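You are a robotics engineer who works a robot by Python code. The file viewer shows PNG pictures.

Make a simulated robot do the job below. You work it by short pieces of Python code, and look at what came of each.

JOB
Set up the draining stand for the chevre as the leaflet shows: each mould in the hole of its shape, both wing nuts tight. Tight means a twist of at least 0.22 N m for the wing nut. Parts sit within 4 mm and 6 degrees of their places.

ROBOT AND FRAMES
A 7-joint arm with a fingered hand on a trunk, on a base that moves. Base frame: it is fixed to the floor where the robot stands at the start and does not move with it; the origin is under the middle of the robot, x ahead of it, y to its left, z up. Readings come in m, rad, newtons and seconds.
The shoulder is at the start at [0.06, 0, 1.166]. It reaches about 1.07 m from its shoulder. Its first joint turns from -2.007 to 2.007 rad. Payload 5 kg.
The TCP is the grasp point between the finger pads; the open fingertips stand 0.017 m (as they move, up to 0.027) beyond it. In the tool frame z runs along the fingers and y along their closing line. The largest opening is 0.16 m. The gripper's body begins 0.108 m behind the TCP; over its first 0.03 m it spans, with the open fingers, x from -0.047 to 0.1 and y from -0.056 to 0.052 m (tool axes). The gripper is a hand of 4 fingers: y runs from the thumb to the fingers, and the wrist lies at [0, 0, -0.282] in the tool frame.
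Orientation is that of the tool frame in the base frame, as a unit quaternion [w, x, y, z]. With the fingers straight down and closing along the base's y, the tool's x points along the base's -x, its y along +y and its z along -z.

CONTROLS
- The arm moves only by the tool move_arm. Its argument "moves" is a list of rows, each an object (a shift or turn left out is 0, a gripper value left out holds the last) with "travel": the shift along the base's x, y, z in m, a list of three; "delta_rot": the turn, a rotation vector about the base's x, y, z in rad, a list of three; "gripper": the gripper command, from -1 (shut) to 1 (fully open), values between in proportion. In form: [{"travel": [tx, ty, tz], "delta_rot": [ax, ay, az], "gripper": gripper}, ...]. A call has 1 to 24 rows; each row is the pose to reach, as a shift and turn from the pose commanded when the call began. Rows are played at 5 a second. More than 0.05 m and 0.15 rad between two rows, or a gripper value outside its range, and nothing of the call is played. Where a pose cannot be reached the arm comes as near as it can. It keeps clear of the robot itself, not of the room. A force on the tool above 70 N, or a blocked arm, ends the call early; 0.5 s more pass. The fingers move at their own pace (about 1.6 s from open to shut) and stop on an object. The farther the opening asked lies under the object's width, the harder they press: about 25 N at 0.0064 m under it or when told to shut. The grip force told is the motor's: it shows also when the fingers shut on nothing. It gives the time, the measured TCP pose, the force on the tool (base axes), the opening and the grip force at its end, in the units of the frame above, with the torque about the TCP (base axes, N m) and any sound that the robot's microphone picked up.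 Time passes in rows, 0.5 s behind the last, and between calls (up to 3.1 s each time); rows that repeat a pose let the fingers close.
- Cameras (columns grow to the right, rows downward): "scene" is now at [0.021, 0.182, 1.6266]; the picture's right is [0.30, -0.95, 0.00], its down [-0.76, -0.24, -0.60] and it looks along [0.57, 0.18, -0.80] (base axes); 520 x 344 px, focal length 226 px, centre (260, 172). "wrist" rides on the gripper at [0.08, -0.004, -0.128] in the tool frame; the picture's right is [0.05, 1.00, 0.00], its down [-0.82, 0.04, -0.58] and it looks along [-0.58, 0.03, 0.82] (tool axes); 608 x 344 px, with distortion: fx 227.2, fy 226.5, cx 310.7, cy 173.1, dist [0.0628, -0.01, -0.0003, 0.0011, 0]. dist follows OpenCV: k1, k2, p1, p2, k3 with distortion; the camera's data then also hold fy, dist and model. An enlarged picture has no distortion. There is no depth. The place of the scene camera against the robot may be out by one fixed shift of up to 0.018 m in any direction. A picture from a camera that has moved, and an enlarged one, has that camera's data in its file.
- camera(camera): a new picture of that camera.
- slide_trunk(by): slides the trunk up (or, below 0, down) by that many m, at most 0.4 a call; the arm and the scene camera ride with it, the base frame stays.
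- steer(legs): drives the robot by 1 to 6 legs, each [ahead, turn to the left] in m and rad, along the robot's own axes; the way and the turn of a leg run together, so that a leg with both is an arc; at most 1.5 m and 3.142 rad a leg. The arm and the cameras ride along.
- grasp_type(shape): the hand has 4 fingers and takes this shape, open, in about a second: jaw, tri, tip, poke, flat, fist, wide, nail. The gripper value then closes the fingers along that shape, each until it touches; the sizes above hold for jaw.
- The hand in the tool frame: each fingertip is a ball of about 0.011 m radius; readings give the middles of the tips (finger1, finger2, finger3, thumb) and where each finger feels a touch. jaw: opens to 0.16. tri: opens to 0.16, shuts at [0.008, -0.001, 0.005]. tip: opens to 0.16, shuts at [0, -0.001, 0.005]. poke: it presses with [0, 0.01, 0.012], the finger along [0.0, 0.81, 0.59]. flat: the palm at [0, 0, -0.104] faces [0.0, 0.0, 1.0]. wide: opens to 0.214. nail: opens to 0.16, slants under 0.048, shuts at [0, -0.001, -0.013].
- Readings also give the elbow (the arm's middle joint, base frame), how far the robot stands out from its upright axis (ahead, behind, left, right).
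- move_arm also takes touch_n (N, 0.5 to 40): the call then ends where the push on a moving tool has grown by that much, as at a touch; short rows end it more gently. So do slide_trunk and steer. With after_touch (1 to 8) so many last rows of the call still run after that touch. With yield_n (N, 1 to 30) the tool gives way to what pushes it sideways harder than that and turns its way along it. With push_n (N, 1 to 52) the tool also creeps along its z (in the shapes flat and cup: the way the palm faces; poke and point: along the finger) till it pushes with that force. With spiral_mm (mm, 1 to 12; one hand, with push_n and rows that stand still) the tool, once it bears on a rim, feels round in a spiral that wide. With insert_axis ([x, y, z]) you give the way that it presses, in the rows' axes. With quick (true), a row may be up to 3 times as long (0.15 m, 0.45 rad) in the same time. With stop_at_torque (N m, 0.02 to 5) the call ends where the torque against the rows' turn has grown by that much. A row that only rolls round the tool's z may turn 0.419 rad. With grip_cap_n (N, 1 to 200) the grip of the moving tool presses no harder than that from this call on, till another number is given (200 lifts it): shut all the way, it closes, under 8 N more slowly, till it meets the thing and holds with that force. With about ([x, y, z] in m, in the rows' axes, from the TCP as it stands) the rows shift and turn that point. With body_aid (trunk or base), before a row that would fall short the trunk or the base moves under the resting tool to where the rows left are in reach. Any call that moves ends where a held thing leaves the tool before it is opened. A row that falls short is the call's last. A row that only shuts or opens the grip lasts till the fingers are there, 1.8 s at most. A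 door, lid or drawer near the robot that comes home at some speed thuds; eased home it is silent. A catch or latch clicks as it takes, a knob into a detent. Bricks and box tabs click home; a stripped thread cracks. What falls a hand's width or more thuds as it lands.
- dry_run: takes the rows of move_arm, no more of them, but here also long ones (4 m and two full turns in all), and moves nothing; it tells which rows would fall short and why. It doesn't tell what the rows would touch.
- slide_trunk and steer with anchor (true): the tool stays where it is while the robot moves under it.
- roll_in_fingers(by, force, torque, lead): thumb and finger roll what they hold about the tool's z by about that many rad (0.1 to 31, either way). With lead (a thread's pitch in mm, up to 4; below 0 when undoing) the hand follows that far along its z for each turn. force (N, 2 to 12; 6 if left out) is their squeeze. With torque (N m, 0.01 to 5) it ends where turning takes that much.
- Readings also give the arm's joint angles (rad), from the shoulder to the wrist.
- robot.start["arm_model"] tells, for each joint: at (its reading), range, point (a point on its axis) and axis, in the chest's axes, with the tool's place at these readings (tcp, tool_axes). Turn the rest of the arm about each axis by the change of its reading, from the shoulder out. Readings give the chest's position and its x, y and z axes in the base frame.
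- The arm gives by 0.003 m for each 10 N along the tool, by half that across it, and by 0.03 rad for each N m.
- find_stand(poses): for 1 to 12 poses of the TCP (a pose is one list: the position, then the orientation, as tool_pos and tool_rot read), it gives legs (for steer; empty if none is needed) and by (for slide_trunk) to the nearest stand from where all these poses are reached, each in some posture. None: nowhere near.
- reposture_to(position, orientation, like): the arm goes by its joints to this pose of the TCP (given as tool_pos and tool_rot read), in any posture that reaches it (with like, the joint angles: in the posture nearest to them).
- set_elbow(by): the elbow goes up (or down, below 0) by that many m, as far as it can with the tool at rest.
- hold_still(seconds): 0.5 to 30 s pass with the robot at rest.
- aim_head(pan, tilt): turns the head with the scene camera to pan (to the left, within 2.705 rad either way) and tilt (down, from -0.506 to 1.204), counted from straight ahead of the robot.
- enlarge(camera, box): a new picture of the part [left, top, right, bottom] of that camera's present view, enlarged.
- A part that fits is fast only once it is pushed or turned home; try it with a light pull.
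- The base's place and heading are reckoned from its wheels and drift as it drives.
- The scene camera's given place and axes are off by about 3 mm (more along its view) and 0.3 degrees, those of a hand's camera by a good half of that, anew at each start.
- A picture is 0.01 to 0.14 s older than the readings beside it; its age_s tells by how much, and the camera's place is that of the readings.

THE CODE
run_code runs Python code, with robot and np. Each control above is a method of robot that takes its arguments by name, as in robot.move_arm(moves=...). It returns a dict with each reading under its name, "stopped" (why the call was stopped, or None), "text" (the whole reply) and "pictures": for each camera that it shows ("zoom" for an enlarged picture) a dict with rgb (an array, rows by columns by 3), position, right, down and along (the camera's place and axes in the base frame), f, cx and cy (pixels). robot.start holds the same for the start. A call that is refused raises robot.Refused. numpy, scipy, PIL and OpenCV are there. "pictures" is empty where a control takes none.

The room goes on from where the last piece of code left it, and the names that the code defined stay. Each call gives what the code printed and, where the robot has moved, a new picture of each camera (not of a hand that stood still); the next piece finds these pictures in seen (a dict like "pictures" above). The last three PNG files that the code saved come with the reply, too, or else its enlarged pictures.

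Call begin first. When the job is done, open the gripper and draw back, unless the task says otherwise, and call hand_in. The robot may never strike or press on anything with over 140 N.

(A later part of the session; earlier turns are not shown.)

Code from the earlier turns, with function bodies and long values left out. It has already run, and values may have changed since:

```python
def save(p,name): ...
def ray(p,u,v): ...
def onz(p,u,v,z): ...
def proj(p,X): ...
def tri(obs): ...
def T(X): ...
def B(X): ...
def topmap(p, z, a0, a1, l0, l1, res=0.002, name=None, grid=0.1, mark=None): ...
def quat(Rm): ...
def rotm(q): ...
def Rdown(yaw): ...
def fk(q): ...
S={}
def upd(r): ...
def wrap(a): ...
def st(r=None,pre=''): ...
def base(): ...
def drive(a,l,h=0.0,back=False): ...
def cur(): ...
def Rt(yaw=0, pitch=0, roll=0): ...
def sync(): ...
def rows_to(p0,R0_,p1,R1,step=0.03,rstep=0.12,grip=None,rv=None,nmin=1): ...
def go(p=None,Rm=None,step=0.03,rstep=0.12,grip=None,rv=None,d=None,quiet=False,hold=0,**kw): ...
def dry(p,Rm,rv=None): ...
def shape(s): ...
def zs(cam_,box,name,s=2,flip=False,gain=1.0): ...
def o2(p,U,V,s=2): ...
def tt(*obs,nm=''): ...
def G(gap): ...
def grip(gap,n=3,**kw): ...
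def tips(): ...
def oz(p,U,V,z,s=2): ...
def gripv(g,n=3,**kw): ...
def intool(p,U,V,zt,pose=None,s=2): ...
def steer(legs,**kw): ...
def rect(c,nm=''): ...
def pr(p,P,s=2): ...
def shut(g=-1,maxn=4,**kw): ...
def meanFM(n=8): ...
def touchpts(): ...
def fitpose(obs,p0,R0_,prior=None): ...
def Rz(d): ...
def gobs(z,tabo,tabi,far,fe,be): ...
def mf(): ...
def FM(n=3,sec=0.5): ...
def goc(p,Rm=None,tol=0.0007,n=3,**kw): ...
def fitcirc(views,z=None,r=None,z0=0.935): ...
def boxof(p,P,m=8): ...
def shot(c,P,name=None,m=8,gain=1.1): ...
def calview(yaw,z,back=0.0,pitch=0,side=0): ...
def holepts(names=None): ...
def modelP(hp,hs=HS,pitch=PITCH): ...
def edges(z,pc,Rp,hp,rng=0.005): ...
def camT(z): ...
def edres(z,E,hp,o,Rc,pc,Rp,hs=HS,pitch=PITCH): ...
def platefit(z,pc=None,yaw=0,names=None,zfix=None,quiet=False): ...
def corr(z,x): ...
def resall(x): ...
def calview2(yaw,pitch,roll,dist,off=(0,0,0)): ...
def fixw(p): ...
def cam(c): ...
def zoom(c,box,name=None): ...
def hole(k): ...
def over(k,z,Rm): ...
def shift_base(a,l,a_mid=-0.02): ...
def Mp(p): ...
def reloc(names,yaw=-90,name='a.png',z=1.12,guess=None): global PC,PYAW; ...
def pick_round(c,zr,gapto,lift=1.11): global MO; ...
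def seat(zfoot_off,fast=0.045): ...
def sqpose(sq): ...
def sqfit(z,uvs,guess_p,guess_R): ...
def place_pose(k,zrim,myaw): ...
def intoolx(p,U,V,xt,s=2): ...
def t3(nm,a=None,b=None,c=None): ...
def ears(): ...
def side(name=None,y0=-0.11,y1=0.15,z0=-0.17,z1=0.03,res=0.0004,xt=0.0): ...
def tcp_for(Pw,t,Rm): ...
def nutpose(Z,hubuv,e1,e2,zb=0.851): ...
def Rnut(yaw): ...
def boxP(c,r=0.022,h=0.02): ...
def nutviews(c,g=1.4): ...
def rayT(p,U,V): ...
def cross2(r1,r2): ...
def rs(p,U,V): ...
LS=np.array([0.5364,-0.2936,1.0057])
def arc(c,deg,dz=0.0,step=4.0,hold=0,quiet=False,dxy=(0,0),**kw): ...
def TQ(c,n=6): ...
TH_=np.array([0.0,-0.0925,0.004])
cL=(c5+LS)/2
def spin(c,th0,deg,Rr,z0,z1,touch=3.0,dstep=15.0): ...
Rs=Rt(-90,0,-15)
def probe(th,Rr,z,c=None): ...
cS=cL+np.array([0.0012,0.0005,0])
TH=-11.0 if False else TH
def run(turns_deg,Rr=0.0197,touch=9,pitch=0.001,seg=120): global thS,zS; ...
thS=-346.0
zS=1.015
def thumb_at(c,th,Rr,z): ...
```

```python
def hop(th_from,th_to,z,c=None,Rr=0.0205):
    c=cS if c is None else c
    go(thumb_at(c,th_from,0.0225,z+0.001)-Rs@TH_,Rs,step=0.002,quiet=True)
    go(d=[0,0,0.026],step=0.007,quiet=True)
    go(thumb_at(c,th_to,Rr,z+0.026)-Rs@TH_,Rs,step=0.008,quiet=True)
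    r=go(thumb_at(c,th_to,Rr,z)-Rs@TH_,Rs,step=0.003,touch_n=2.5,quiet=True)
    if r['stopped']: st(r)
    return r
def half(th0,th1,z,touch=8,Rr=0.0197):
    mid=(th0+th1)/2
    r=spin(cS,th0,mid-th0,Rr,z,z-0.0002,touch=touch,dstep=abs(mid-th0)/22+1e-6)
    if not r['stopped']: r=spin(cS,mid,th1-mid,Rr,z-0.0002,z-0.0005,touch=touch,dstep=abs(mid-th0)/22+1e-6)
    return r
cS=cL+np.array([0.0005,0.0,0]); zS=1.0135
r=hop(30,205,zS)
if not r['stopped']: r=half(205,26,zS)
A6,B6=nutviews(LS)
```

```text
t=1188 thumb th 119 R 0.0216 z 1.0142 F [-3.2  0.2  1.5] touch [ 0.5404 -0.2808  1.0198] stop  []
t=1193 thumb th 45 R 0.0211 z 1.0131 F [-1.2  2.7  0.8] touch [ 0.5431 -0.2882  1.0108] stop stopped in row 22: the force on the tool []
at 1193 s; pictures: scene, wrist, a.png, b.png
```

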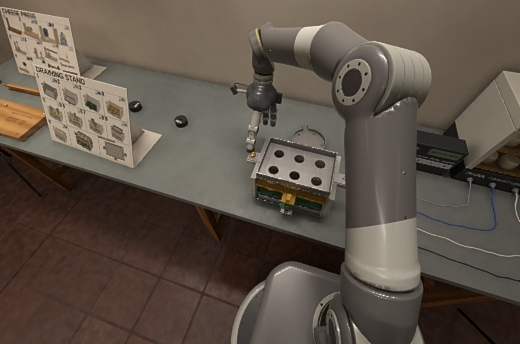

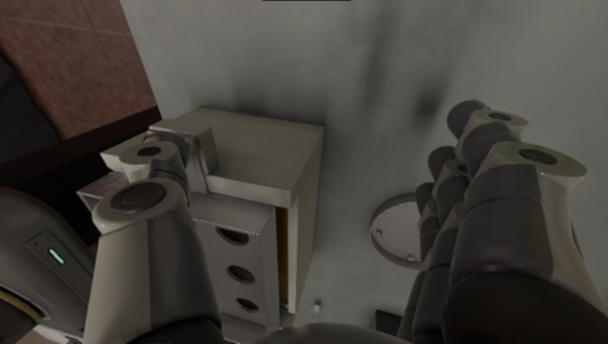

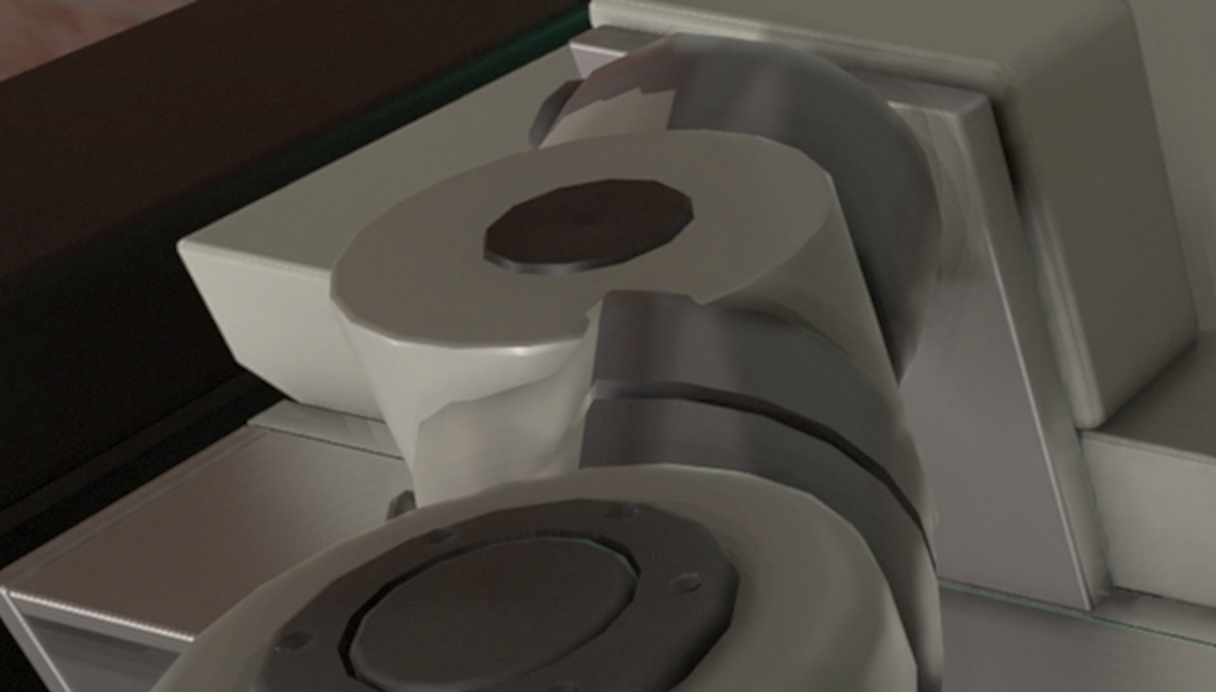

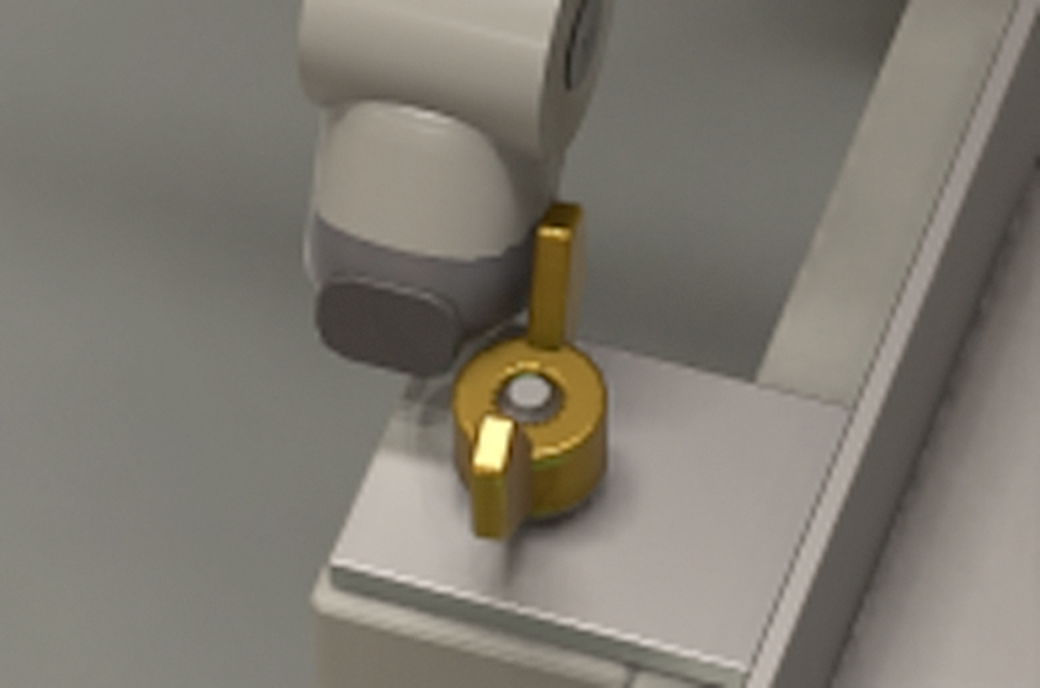

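```python
go(thumb_at(cS,62,0.0235,1.0145)-Rs@TH_,Rs,step=0.002,quiet=True)
go(d=[0,0,0.027],step=0.007,quiet=True)
Rs=Rt(-120,0,-10); zS=1.0130
go(thumb_at(cS,243,0.0205,zS+0.028)-Rs@TH_,Rs,step=0.008,rstep=0.06,hold=1)
print(tips())
r=go(thumb_at(cS,243,0.020,zS)-Rs@TH_,Rs,step=0.003,touch_n=2.5)
print(tips()[3]-cS)
def third(th0,th1,z,touch=8,Rr=0.0197,n=3):
    ths=np.linspace(th0,th1,n+1)
    for i in range(n):
        r=spin(cS,ths[i],ths[i+1]-ths[i],Rr,z-0.0005*i/n,z-0.0005*(i+1)/n,touch=touch,dstep=4.0)
        if r['stopped']: break
    return r
if not r['stopped']: r=third(243,30,zS)
A6,B6=nutviews(LS)
```

```text
t=1198 T [ 0.6054 -0.3569  1.0288] rv [  -6.2   11.2 -118.4] F [ 0.2 -0.2 -0.3] M [-0.05 -0.01  0.01] gap 0.1599 gf 0.0 stop: None
    joints allow a turn about the tool's z of: [2.618, -4.014]
[[ 0.6971 -0.3735  1.0063]
 [ 0.6826 -0.399   1.0054]
 [ 0.6683 -0.4259  1.006 ]
 [ 0.5243 -0.3124  1.0422]]
 t=1200 T [ 0.6065 -0.3583  0.9994] rv [  -6.2   11.2 -118.4] F [ 0.1 -0.3 -0.3] M [-0.02  0.01  0.01] gap 0.1599 gf 0.0 stop: None
    joints allow a turn about the tool's z of: [4.189, -4.014]
[-0.011  -0.0192  0.0071]
t=1204 thumb th -180 R 0.0210 z 1.0134 F [-1.3 -1.6  0.1] touch [ 0.526  -0.2886  1.0146] stop  []
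t=1209 thumb th 101 R 0.0180 z 1.0133 F [-3.3 -0.5  0.4] touch [ 0.5443 -0.2839  1.0194] stop  []
t=1213 thumb th 30 R 0.0185 z 1.0116 F [-0.1  3.1  0.9] touch [ 0.5511 -0.2969  1.0158] stop  []
at 1213 s; pictures: scene, wrist, a.png, b.png
```

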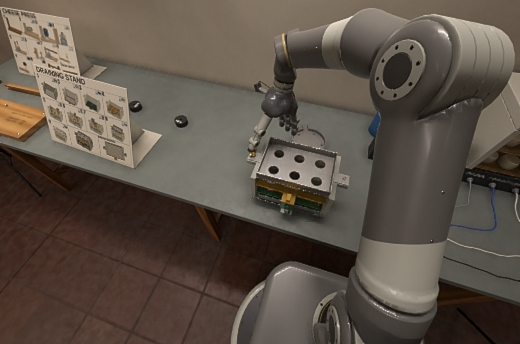

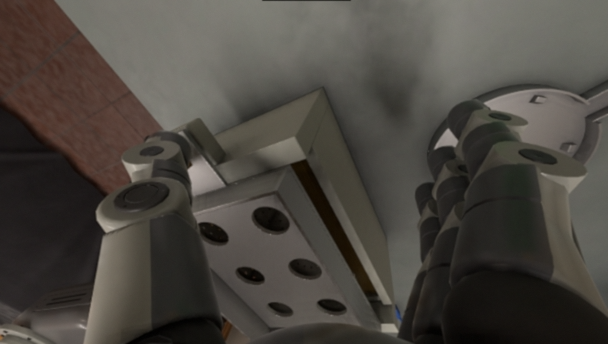

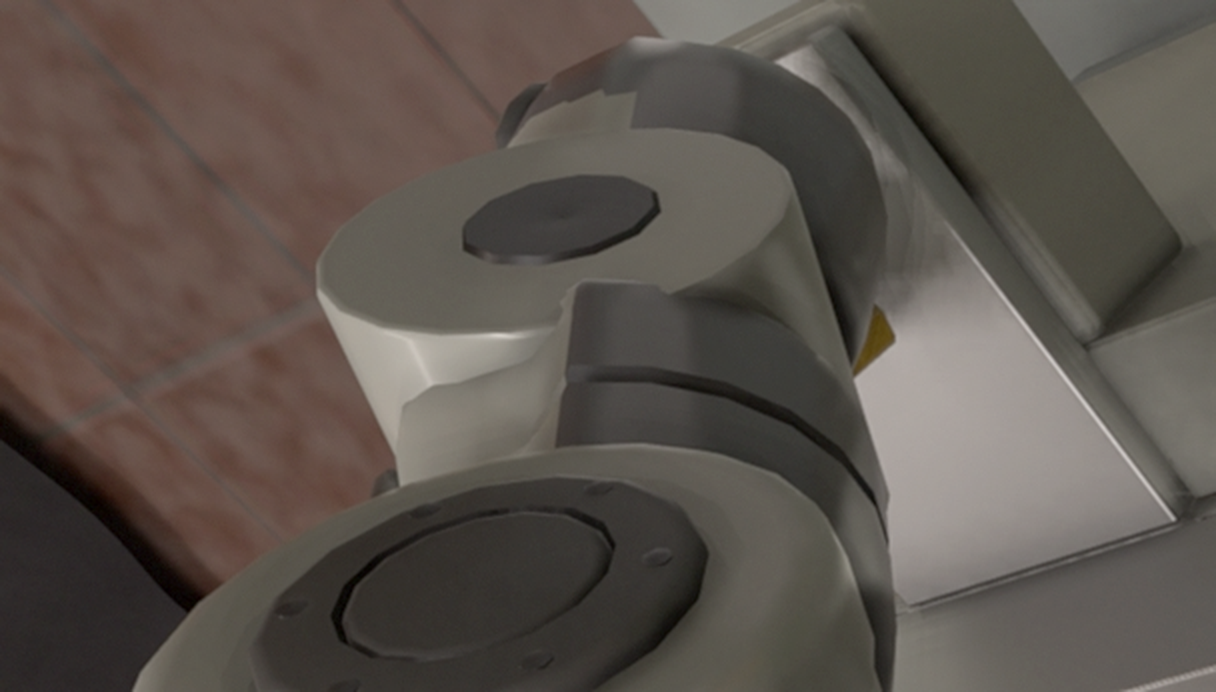

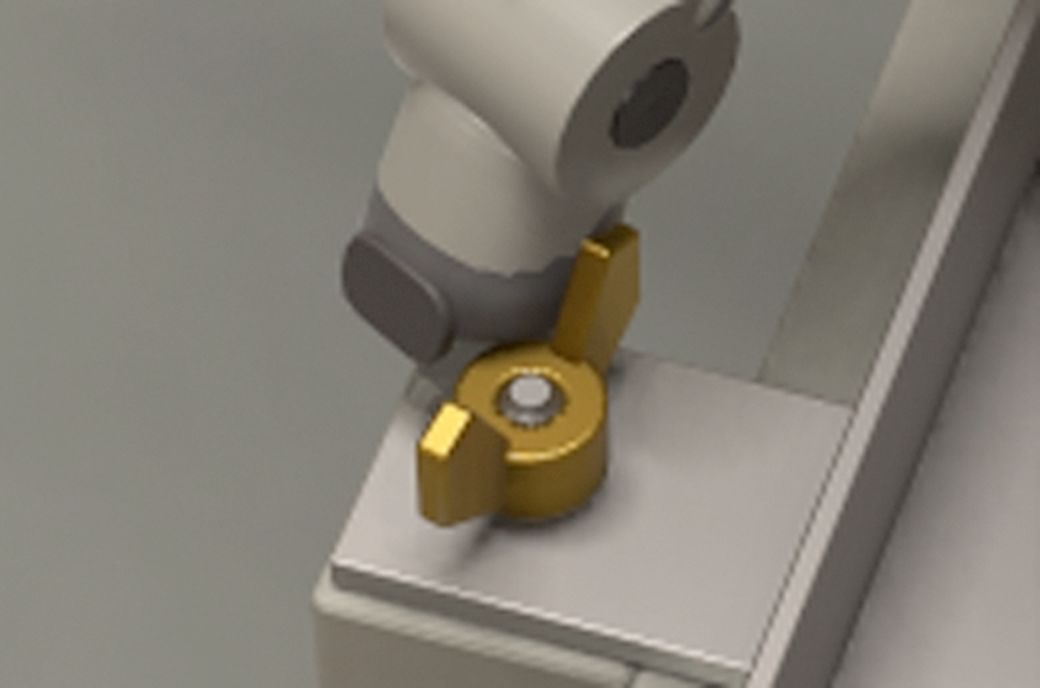

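```python
for k in range(3):
    zS-=0.0005
    r=hop(45,228,zS)
    if r['stopped']: break
    r=third(228,32,zS,touch=7)
    if r['stopped']: break
print(k,zS)
A6,B6=nutviews(LS)
```

```text
t=1222 thumb th 167 R 0.0204 z 1.0134 F [-0.1 -1.9  0.4] touch [ 0.5269 -0.2846  1.0173] stop  []
t=1226 thumb th 104 R 0.0188 z 1.0127 F [-3.1  0.4  1.7] touch [ 0.5435 -0.2838  1.0177] stop  []
t=1230 thumb th 37 R 0.0183 z 1.0127 F [0.4 1.8 1.1] touch [ 0.5487 -0.295   1.0151] stop  []
t=1240 thumb th 167 R 0.0243 z 1.0124 F [-1.4 -1.7  0.5] touch [ 0.523  -0.2837  1.0169] stop  []
t=1244 thumb th 110 R 0.0187 z 1.0119 F [-3.6  0.8  2.3] touch [ 0.541  -0.2841  1.0174] stop  []
t=1248 thumb th 38 R 0.0188 z 1.0113 F [-0.7  2.1  1.4] touch [ 0.5499 -0.2945  1.015 ] stop  []
t=1258 thumb th 171 R 0.0217 z 1.0112 F [-2.4 -1.9  0.6] touch [ 0.5261 -0.2846  1.0155] stop  []
t=1262 thumb th 105 R 0.0222 z 1.0131 F [-4.1 -0.2  3.1] touch [ 0.5426 -0.2823  1.0157] stop  []
t=1266 thumb th 39 R 0.0193 z 1.0108 F [-1.3  2.8  1. ] touch [ 0.5521 -0.2944  1.0135] stop  []
2 1.0115
at 1265 s; pictures: scene, wrist, a.png, b.png
```

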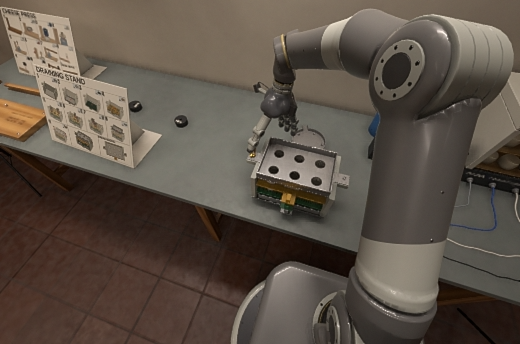

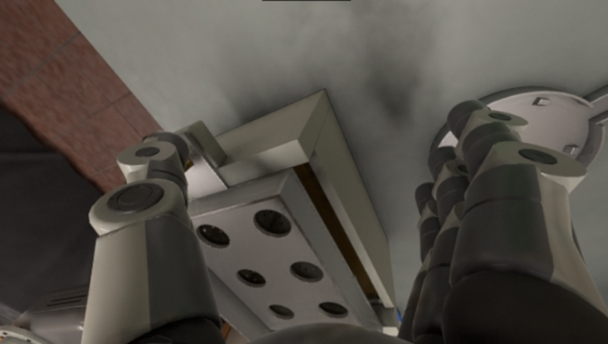

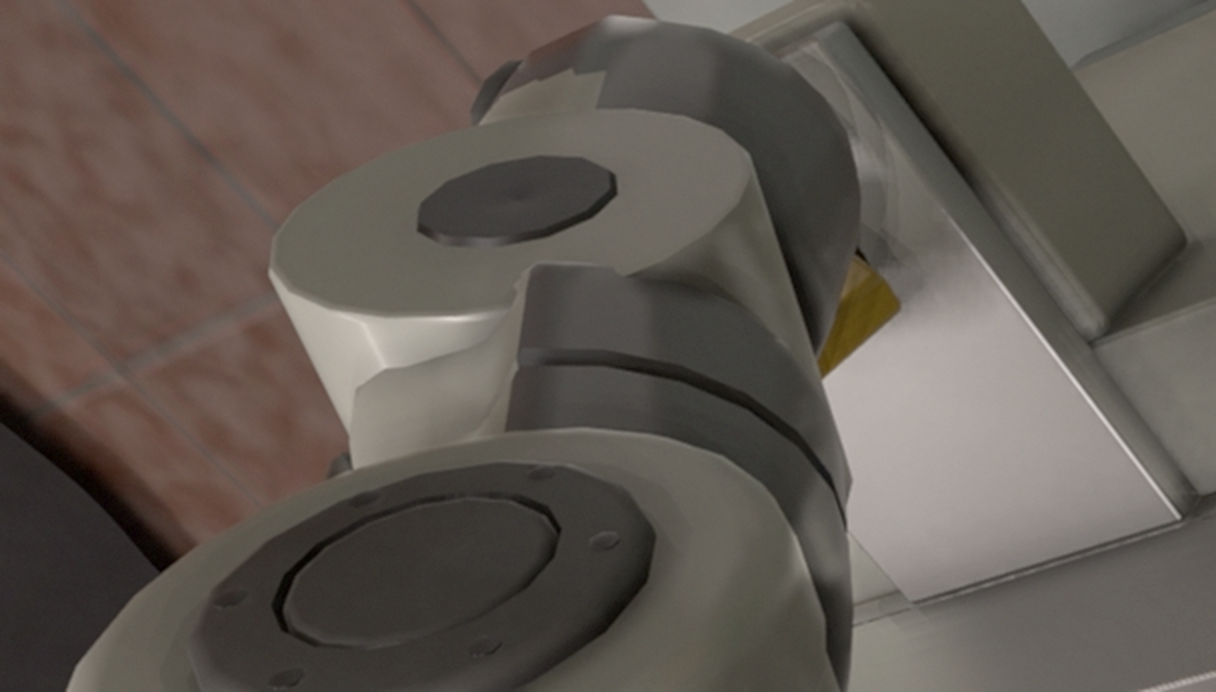

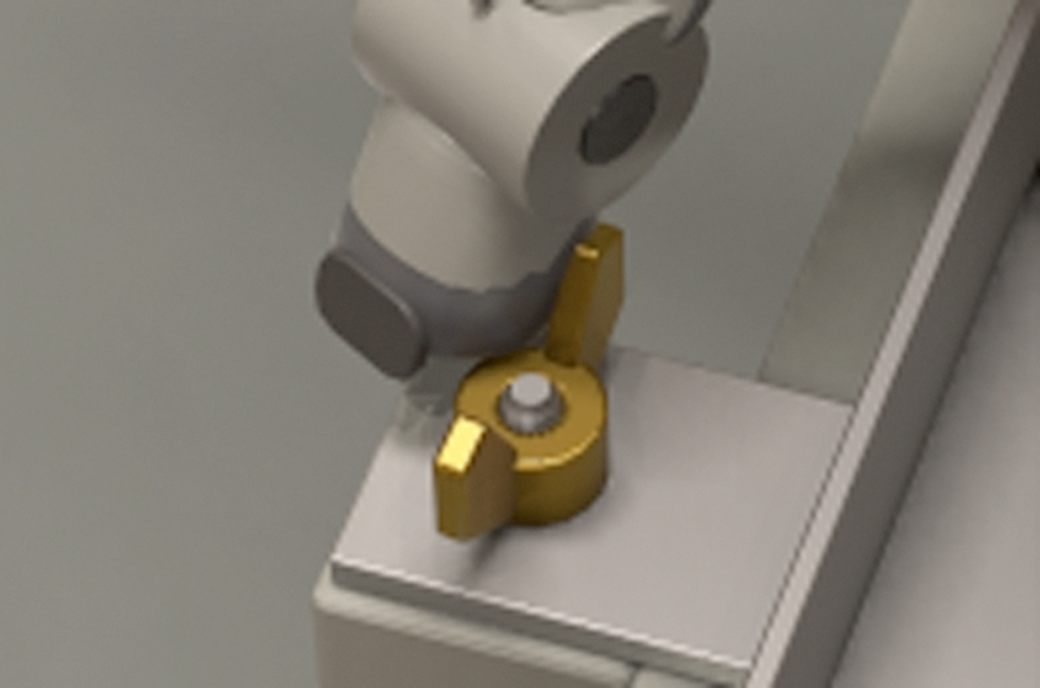

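```python
for k in range(3):
    zS-=0.0005
    r=hop(48,232,zS)
    if r['stopped']: break
    r=third(232,32,zS,touch=7)
    if r['stopped']: break
print(k,zS)
A6,B6=nutviews(LS)
```

```text
t=1276 thumb th 171 R 0.0219 z 1.0121 F [-1.6 -2.3 -1.3] touch [ 0.5259 -0.2882  1.0132] stop  []
t=1279 thumb th 105 R 0.0201 z 1.0111 F [-4.5  0.8  2.6] touch [ 0.543  -0.282   1.0176] stop  []
t=1283 thumb th 50 R 0.0195 z 1.0114 F [-4.1  5.8  2.1] touch [ 0.5523 -0.291   1.0163] stop  []
t=1292 thumb th -151 R 0.0254 z 1.0109 F [ 0.3 -2.5 -1. ] touch [ 0.5183 -0.2974  1.0119] stop stopped in row 10: the force on the tool []
1 1.0105000000000002
at 1292 s; pictures: scene, wrist, a.png, b.png
```

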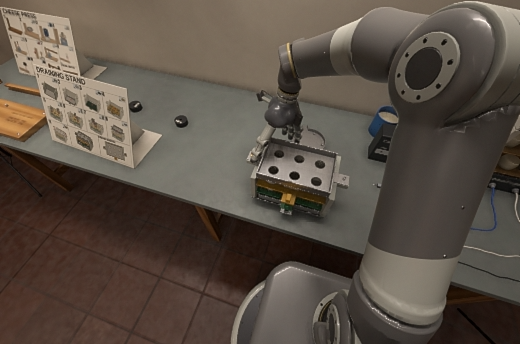

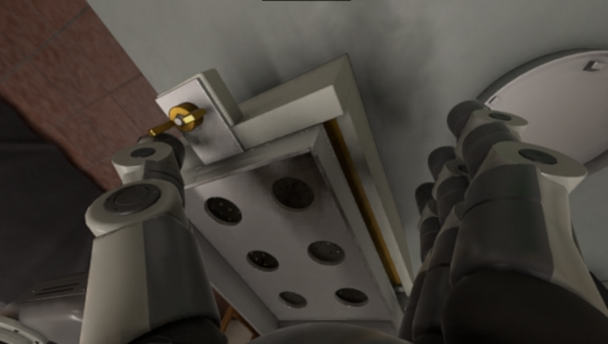

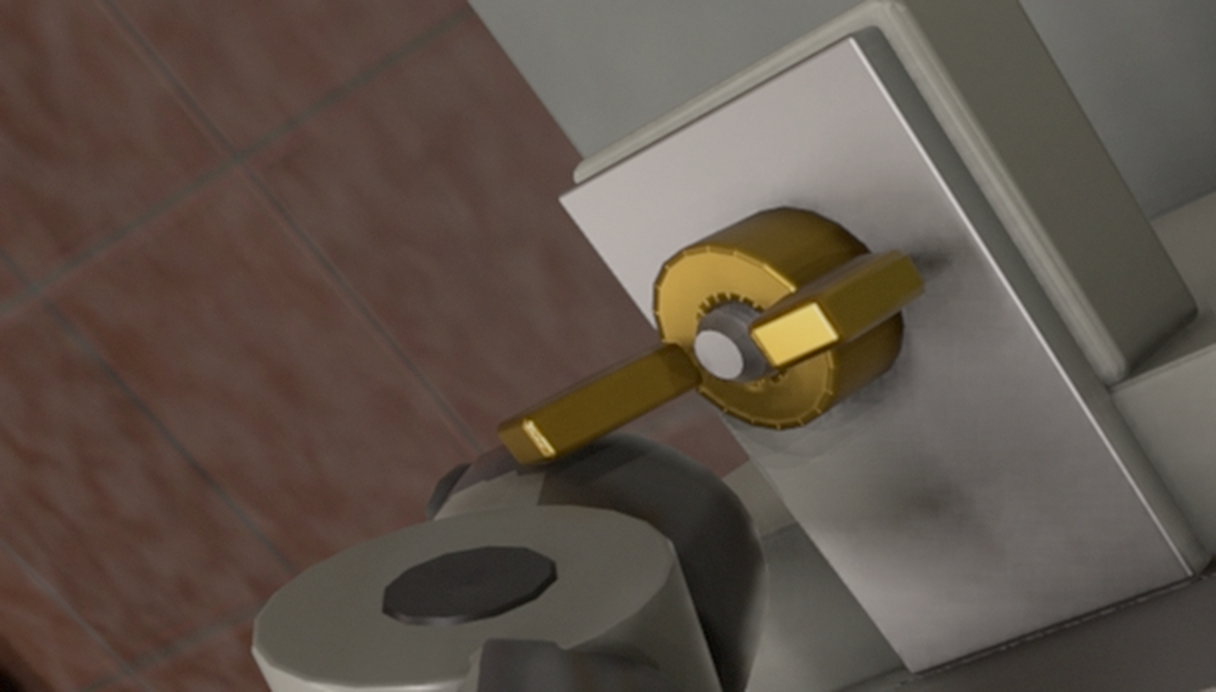

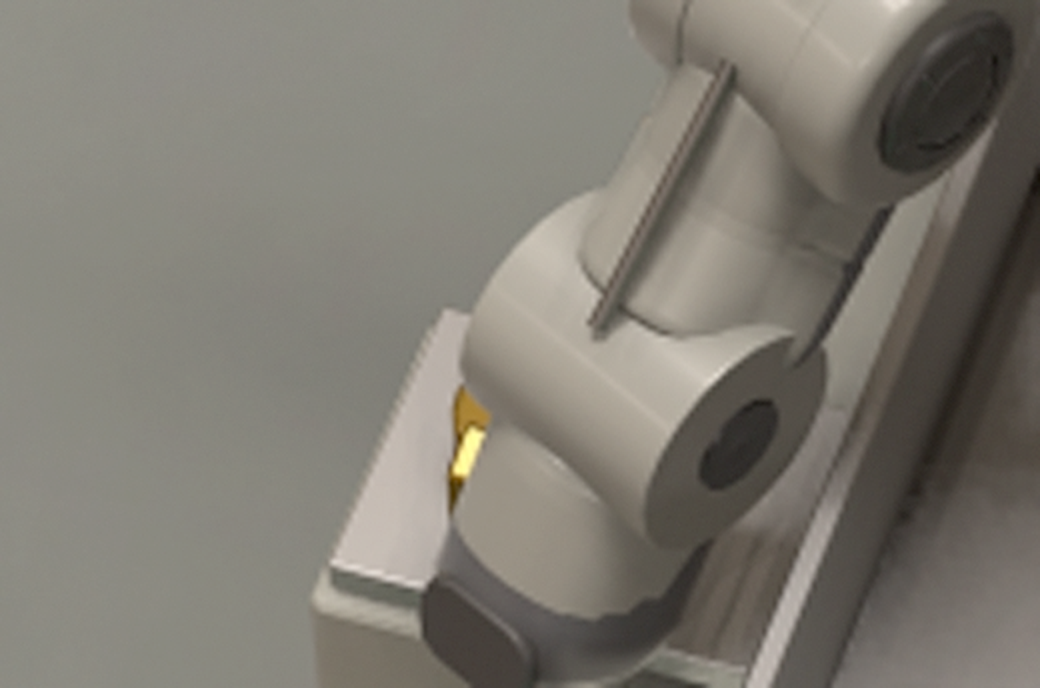

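```python
s6=oz(A6,719,353,1.0057); pa=oz(A6,539,440,1.0135); pb=oz(A6,762,347,1.0135); print(s6,pa,pb,np.linalg.norm(pa-pb),np.degrees(np.arctan2(*(pb-pa)[[1,0]])))
go(thumb_at(cS,222,0.025,1.012)-Rs@TH_,Rs,step=0.002,quiet=True)
go(d=[0,0.003,0.05],step=0.007,quiet=True)
go([0.545,-0.27,1.09],Rt(-48,10,0),step=0.02,quiet=True)
shape('tip'); grip(0.019,n=3,grip_cap_n=200)
PCN=np.array([0,-0.0007,0.005])
Rq=Rt(-44,18,3)
go(np.array([cL[0],cL[1],1.042])-Rq@PCN,Rq,step=0.008,touch_n=3,hold=2)
print(tips())
A7,B7=nutviews(LS)
```

```text
[ 0.5369 -0.2959  1.0057] [ 0.5237 -0.2954  1.0135] [ 0.5485 -0.2966  1.0135] 0.024789737573396517 -2.684008761246739
 t=1299 T [ 0.5458 -0.2694  1.0912] rv [ -3.6  -9.5 -48.7] F [-0.3  0.4  0. ] M [0.01 0.   0.02] gap 0.1601 gf 0.0 stop: None
[[0.0293, 0.121, -0.0115], [0.0003, 0.0907, 0.0068], [-0.0308, 0.1226, -0.0123], [0.0, -0.0928, 0.0042]]
 t=1302 T [ 0.5458 -0.2694  1.0912] rv [ -3.6  -9.5 -48.7] F [-0.4  0.2  0.7] M [ 0.02 -0.04  0.02] gap 0.0194 gf 0.1 stop: None
    mean force: [0.11, -0.02, -0.14] | joints allow a turn about the tool's z of: [3.142, -3.142]
   tips [[0.0301, 0.122, -0.0116], [-0.0005, 0.0204, 0.006], [-0.0308, 0.1226, -0.0123], [-0.0003, -0.0222, 0.0037]]
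 t=1305 T [ 0.5352 -0.2912  1.048 ] rv [ -3.5 -18.5 -43.6] F [ 0.5  0.3 -0.9] M [ 0.   -0.04  0.  ] gap 0.0194 gf 0.0 stop: None
    mean force: [0.06, -0.28, -0.42] | joints allow a turn about the tool's z of: [2.967, -3.142]
[[ 0.5955 -0.1807  1.0571]
 [ 0.5512 -0.2778  1.0437]
 [ 0.637  -0.2208  1.0767]
 [ 0.5212 -0.3082  1.0432]]
at 1305 s; pictures: scene, wrist, a.png, b.png
```

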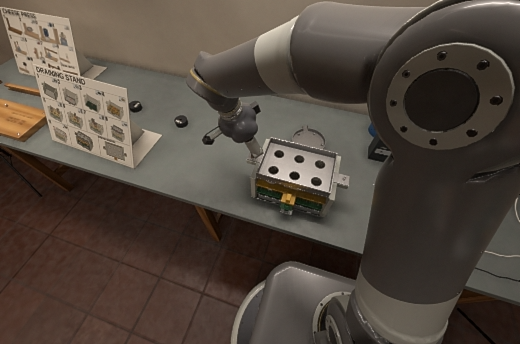

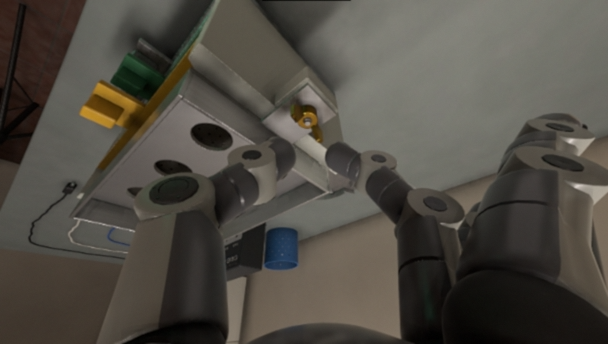

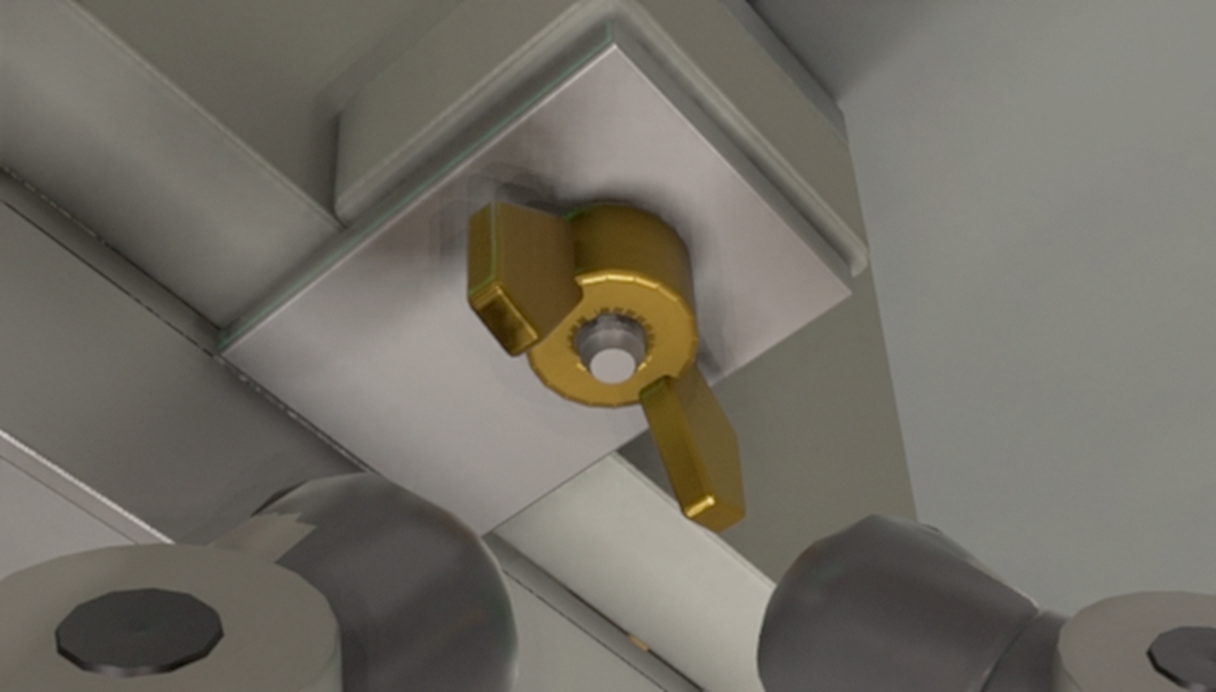

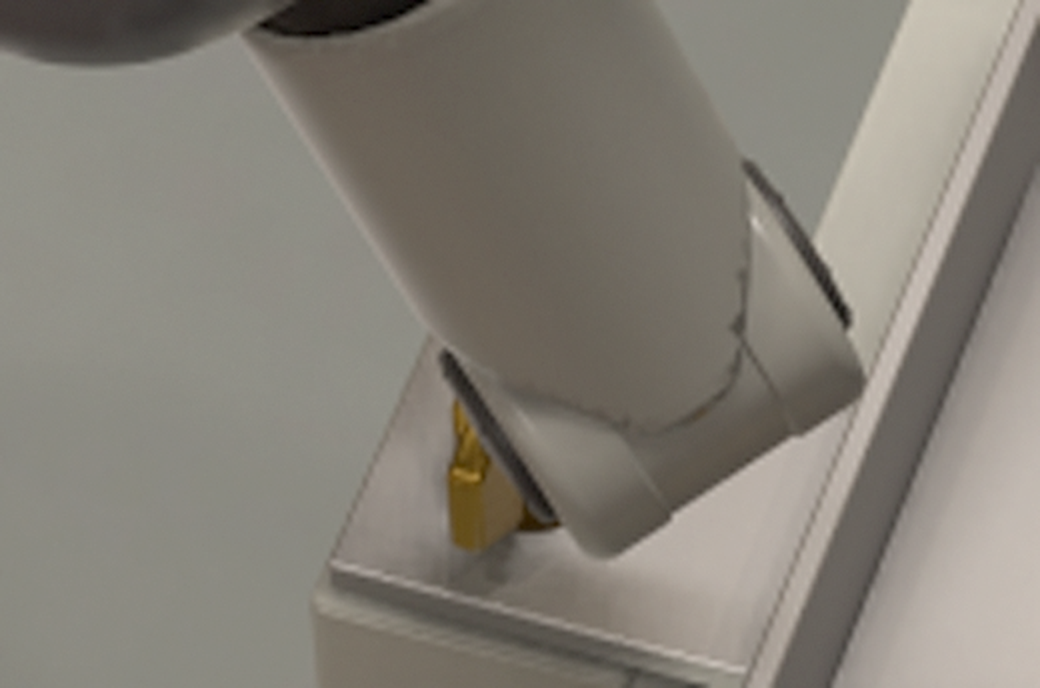

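```python
s7=tt((A7,612,366),(A6,719,353),nm='stud'); tt((A7,528,347),(A6,539,440),nm='front peak'); tt((A7,699,506),(A6,762,347),nm='back peak'); tt((A7,615,44),(A6,560,197),nm='ear front'); tt((A7,851,291),(A6,851,37),nm='ear back')
c7=oz(A7,612,366,1.0057); print(c7)
cT=(c7+cL)/2
r=go(np.array([cT[0],cT[1],1.022])-Rq@PCN,Rq,step=0.002,touch_n=2,hold=1)
if not r['stopped']: r=go(np.array([cT[0],cT[1],1.0105])-Rq@PCN,Rq,step=0.001,touch_n=2,hold=2)
print(tips(),touchpts())
A8,B8=nutviews(LS)
```

```text
stud [ 0.5386 -0.2953  1.0071] [0.6 0.6]
front peak [ 0.5266 -0.2947  1.0155] [0.7 0.7]
back peak [ 0.5508 -0.2959  1.0155] [0.6 0.6]
ear front [ 0.5214 -0.2793  0.9937] [0.7 0.7]
ear back [ 0.5562 -0.2798  0.9938] [0.8 0.8]
[ 0.5396 -0.2954  1.0057]
 t=1307 T [ 0.538  -0.2925  1.0264] rv [ -3.5 -18.4 -43.7] F [ 0.7 -0.6 -0.5] M [-0.02  0.01  0.03] gap 0.0194 gf 0.0 stop: None
    joints allow a turn about the tool's z of: [2.967, -3.316]
 t=1311 T [ 0.5385 -0.2926  1.0168] rv [ -3.5 -18.4 -43.7] F [ 0.1 -0.2  0.8] M [-0.05  0.03  0.  ] gap 0.0194 gf 0.0 stop: stopped in row 13: the force on the tool changed by as much as was asked; the commanded pose now lies on the row's line, as far along as the tool got
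    touch: [-, -, -, [0.0081, -0.0247, 0.0197]] | joints allow a turn about the tool's z of: [2.967, -3.316] | stopped in row 13: the force on the tool changed by as much as was asked; the commanded pose now lies on the row's line, as far along as the tool got
[[ 0.5989 -0.1822  1.026 ]
 [ 0.5544 -0.2792  1.0125]
 [ 0.6404 -0.2224  1.0454]
 [ 0.5244 -0.3095  1.012 ]] [None, None, None, array([ 0.5212, -0.3084,  0.9941])]
at 1311 s; pictures: scene, wrist, a.png, b.png
```

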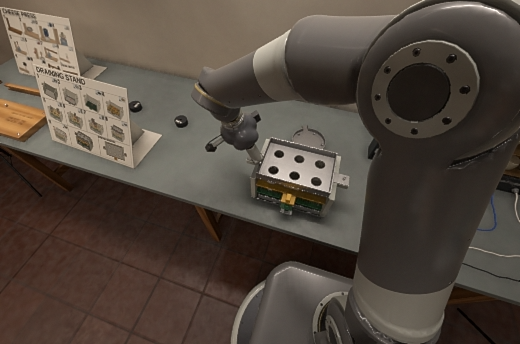

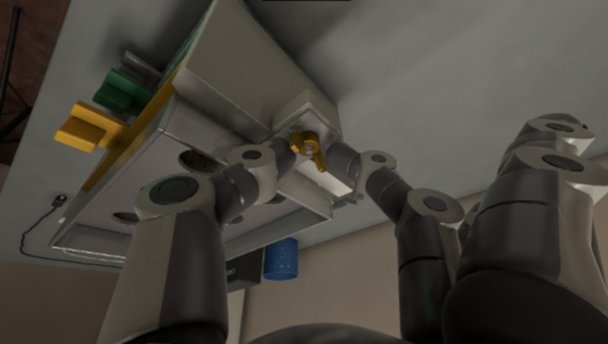

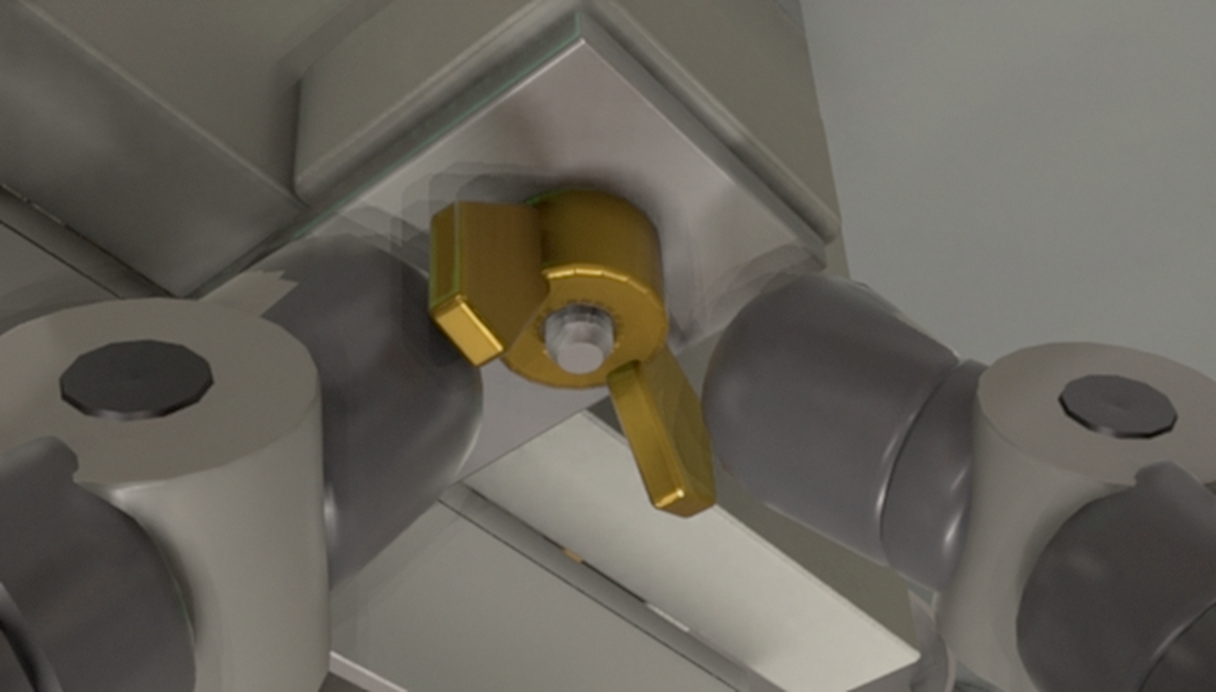

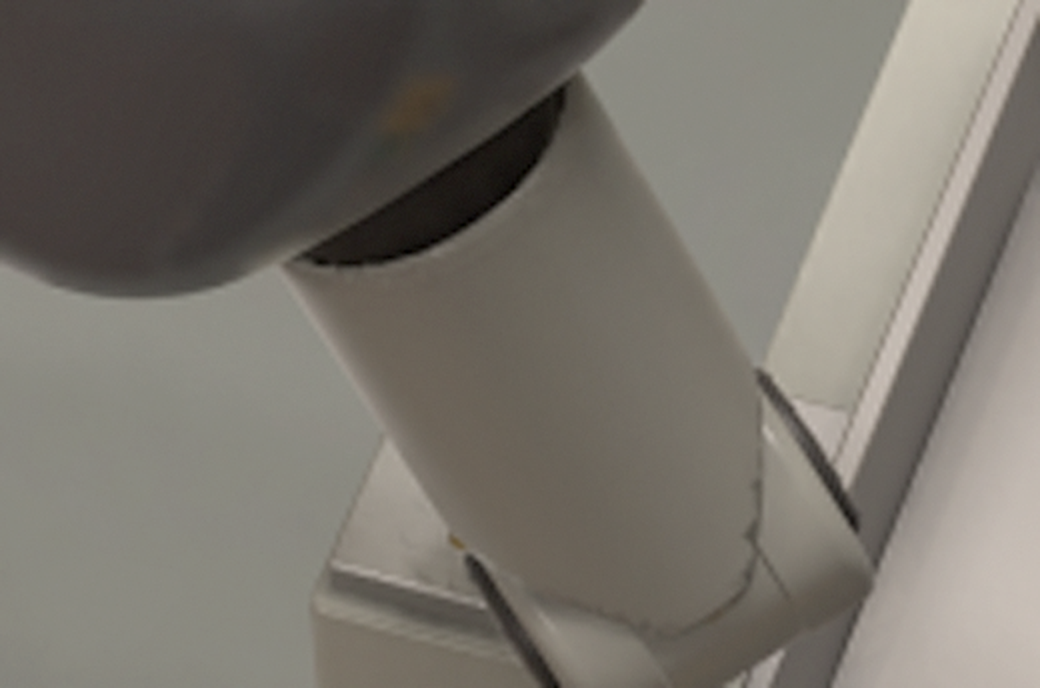

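```python
c8=oz(A8,580,356,1.0071); print(c8)
tp_=tips(); mid=(tp_[1]+tp_[3])/2; print(mid)
pc,Rc=cur(); e=c8[:2]-(pc+Rc@PCN)[:2]; print(e)
go(d=[e[0],e[1],0.0007],step=0.001,hold=1)
grip(0.014,n=3)
cT=c8
t0=TQ(cT,6); print(touchpts())
for i in range(4):
    r=arc(cT,-3,step=1,hold=2,quiet=True,stop_at_torque=0.3)
    t=TQ(cT,4); print('   ',r['stopped'],S['finger_gap'],S['grasp_force'],[l for l in r['text'].split('\n') if 'touch' in l or 'sound' in l])
    if t>0.2 or r['stopped']: break
A8,B8=nutviews(LS)
```

```text
[ 0.5363 -0.2961  1.0071]
[ 0.5394 -0.2944  1.0123]
[-0.003  -0.0021]
 t=1312 T [ 0.534  -0.2949  1.0173] rv [ -3.5 -18.4 -43.7] F [ 0.   0.  -0.6] M [0.03 0.02 0.  ] gap 0.0193 gf 0.1 stop: None
    joints allow a turn about the tool's z of: [2.967, -3.316]
 t=1313 T [ 0.5341 -0.2948  1.0173] rv [ -3.5 -18.4 -43.7] F [0.4 0.3 0.1] M [0.01 0.   0.02] gap 0.013 gf 0.0 stop: None
    mean force: [-0.1, 0.64, 0.04] | joints allow a turn about the tool's z of: [2.967, -3.316]
   tips [[0.0303, 0.1253, -0.0148], [0.0004, 0.018, 0.0061], [-0.0305, 0.1253, -0.0144], [0.0001, -0.0197, 0.004]]
F [-0.13  0.08 -0.05] M [ 0.002 -0.003  0.002] torque about stud 0.002
None
F [-0.07  0.14  0.02] M [-0.009  0.001  0.018] torque about stud 0.017
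    None 0.013 0.2 []
F [ 0.07  2.21 -0.08] M [0.011 0.001 0.042] torque about stud 0.040
    None 0.0141 0.0 ['touch: [-, [-0.0059, 0.0126, 0.0074], -, -]']
F [ 0.61  2.58 -0.71] M [-0.003  0.012  0.048] torque about stud 0.042
    None 0.0143 0.0 ['touch: [-, [-0.0059, 0.0122, 0.0088], -, [0.0089, -0.0117, 0.0021]]']
F [0.38 2.6  0.3 ] M [ 0.014 -0.011  0.075] torque about stud 0.070
    None 0.0135 0.1 ['touch: [-, [-0.0065, 0.0122, 0.0083], -, [0.0083, -0.0126, 0.0024]]']
at 1329 s; pictures: scene, wrist, a.png, b.png
```

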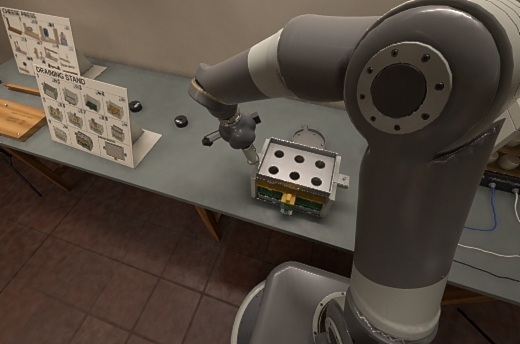

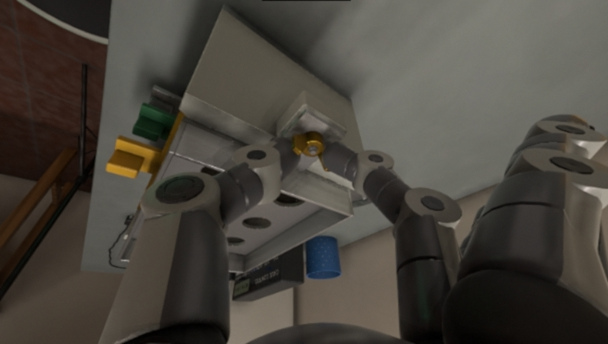

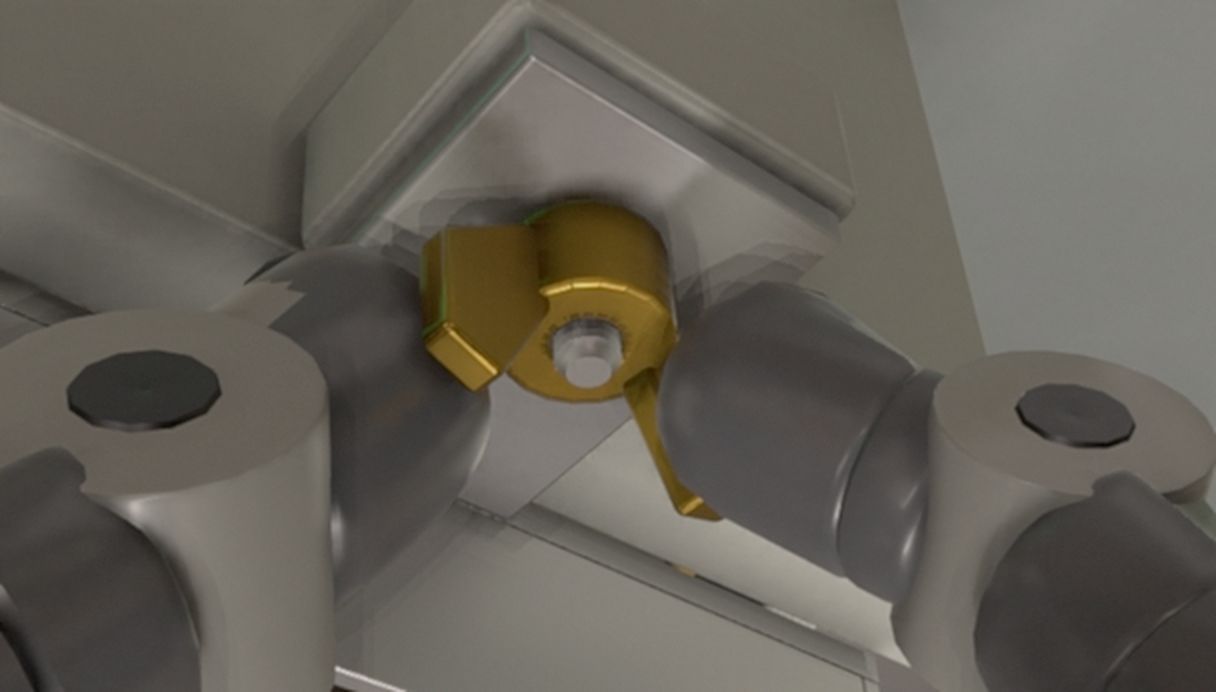

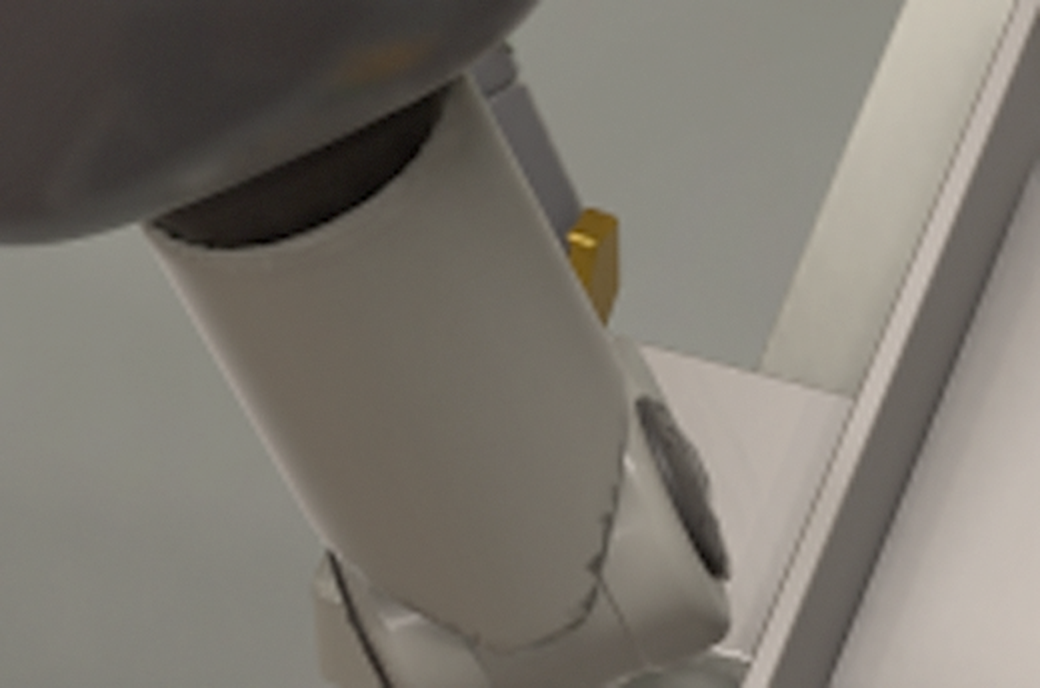

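```python
tot=12
for i in range(10):
    F=mf(); dxy=np.clip(F[:2]*0.00012,-0.0005,0.0005)
    r=arc(cT,-3,step=1,hold=2,quiet=True,stop_at_torque=0.3,dxy=dxy); tot+=3
    t=TQ(cT,4); print('   ',tot,r['stopped'],S['finger_gap'],S['grasp_force'],[l for l in r['text'].split('\n') if 'touch' in l or 'sound' in l or 'heard' in l])
    if t>0.28 or r['stopped']: break
A9,B9=nutviews(LS)
```

```text
F [ 0.04  2.38 -0.12] M [0.014 0.002 0.153] torque about stud 0.149
    15 None 0.0157 4.0 ['touch: [-, [-0.006, 0.0121, 0.0077], -, [0.0082, -0.0114, 0.002]]']
F [1.31 1.08 0.07] M [0.001 0.005 0.052] torque about stud 0.047
    18 None 0.0138 1.8 ['touch: [-, [-0.0058, 0.0105, 0.0085], -, [0.0081, -0.0115, 0.0014]]']
F [ 0.22  2.75 -0.22] M [0.019 0.017 0.078] torque about stud 0.072
    21 None 0.0136 1.0 ['touch: [-, [-0.0054, 0.0122, 0.0083], -, [0.008, -0.0121, 0.002]]']
F [-0.32  2.76  0.66] M [ 0.034 -0.001  0.072] torque about stud 0.068
    24 None 0.0133 0.1 ['touch: [-, [-0.0059, 0.0121, 0.0082], -, [0.0094, -0.0132, 0.0023]]']
F [-0.64  2.01  0.55] M [0.    0.012 0.078] torque about stud 0.077
    27 None 0.0132 0.4 ['touch: [-, [-0.0067, 0.0122, 0.0086], -, [0.0089, -0.0138, 0.0016]]']
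F [-0.28  2.44  0.2 ] M [ 0.01  -0.008  0.062] torque about stud 0.060
    30 None 0.0132 0.2 ['touch: [-, [-0.006, 0.0131, 0.0091], -, [0.0091, -0.0139, 0.0025]]']
F [0.22 0.14 0.31] M [ 0.001 -0.011  0.052] torque about stud 0.052
    33 None 0.0132 0.4 ['touch: [-, [-0.0069, 0.0127, 0.0082], -, [0.0081, -0.0137, 0.0015]]']
F [-0.34  1.98  0.56] M [ 0.027 -0.022  0.07 ] torque about stud 0.070
    36 None 0.0132 0.8 ['touch: [-, [-0.0056, 0.0125, 0.0093], -, [0.0079, -0.0141, 0.002]]']
F [0.06 0.04 0.5 ] M [ 0.002 -0.021  0.065] torque about stud 0.065
    39 None 0.0132 1.1 ['touch: [-, [-0.0072, 0.0135, 0.0093], -, [0.0081, -0.0139, 0.0014]]']
F [0.14 2.56 1.87] M [ 0.006 -0.017  0.105] torque about stud 0.105
    42 None 0.0136 0.6 ['touch: [-, [-0.0062, 0.0122, 0.0089], -, [0.008, -0.0136, 0.0014]]']
at 1364 s; pictures: scene, wrist, a.png, b.png
```

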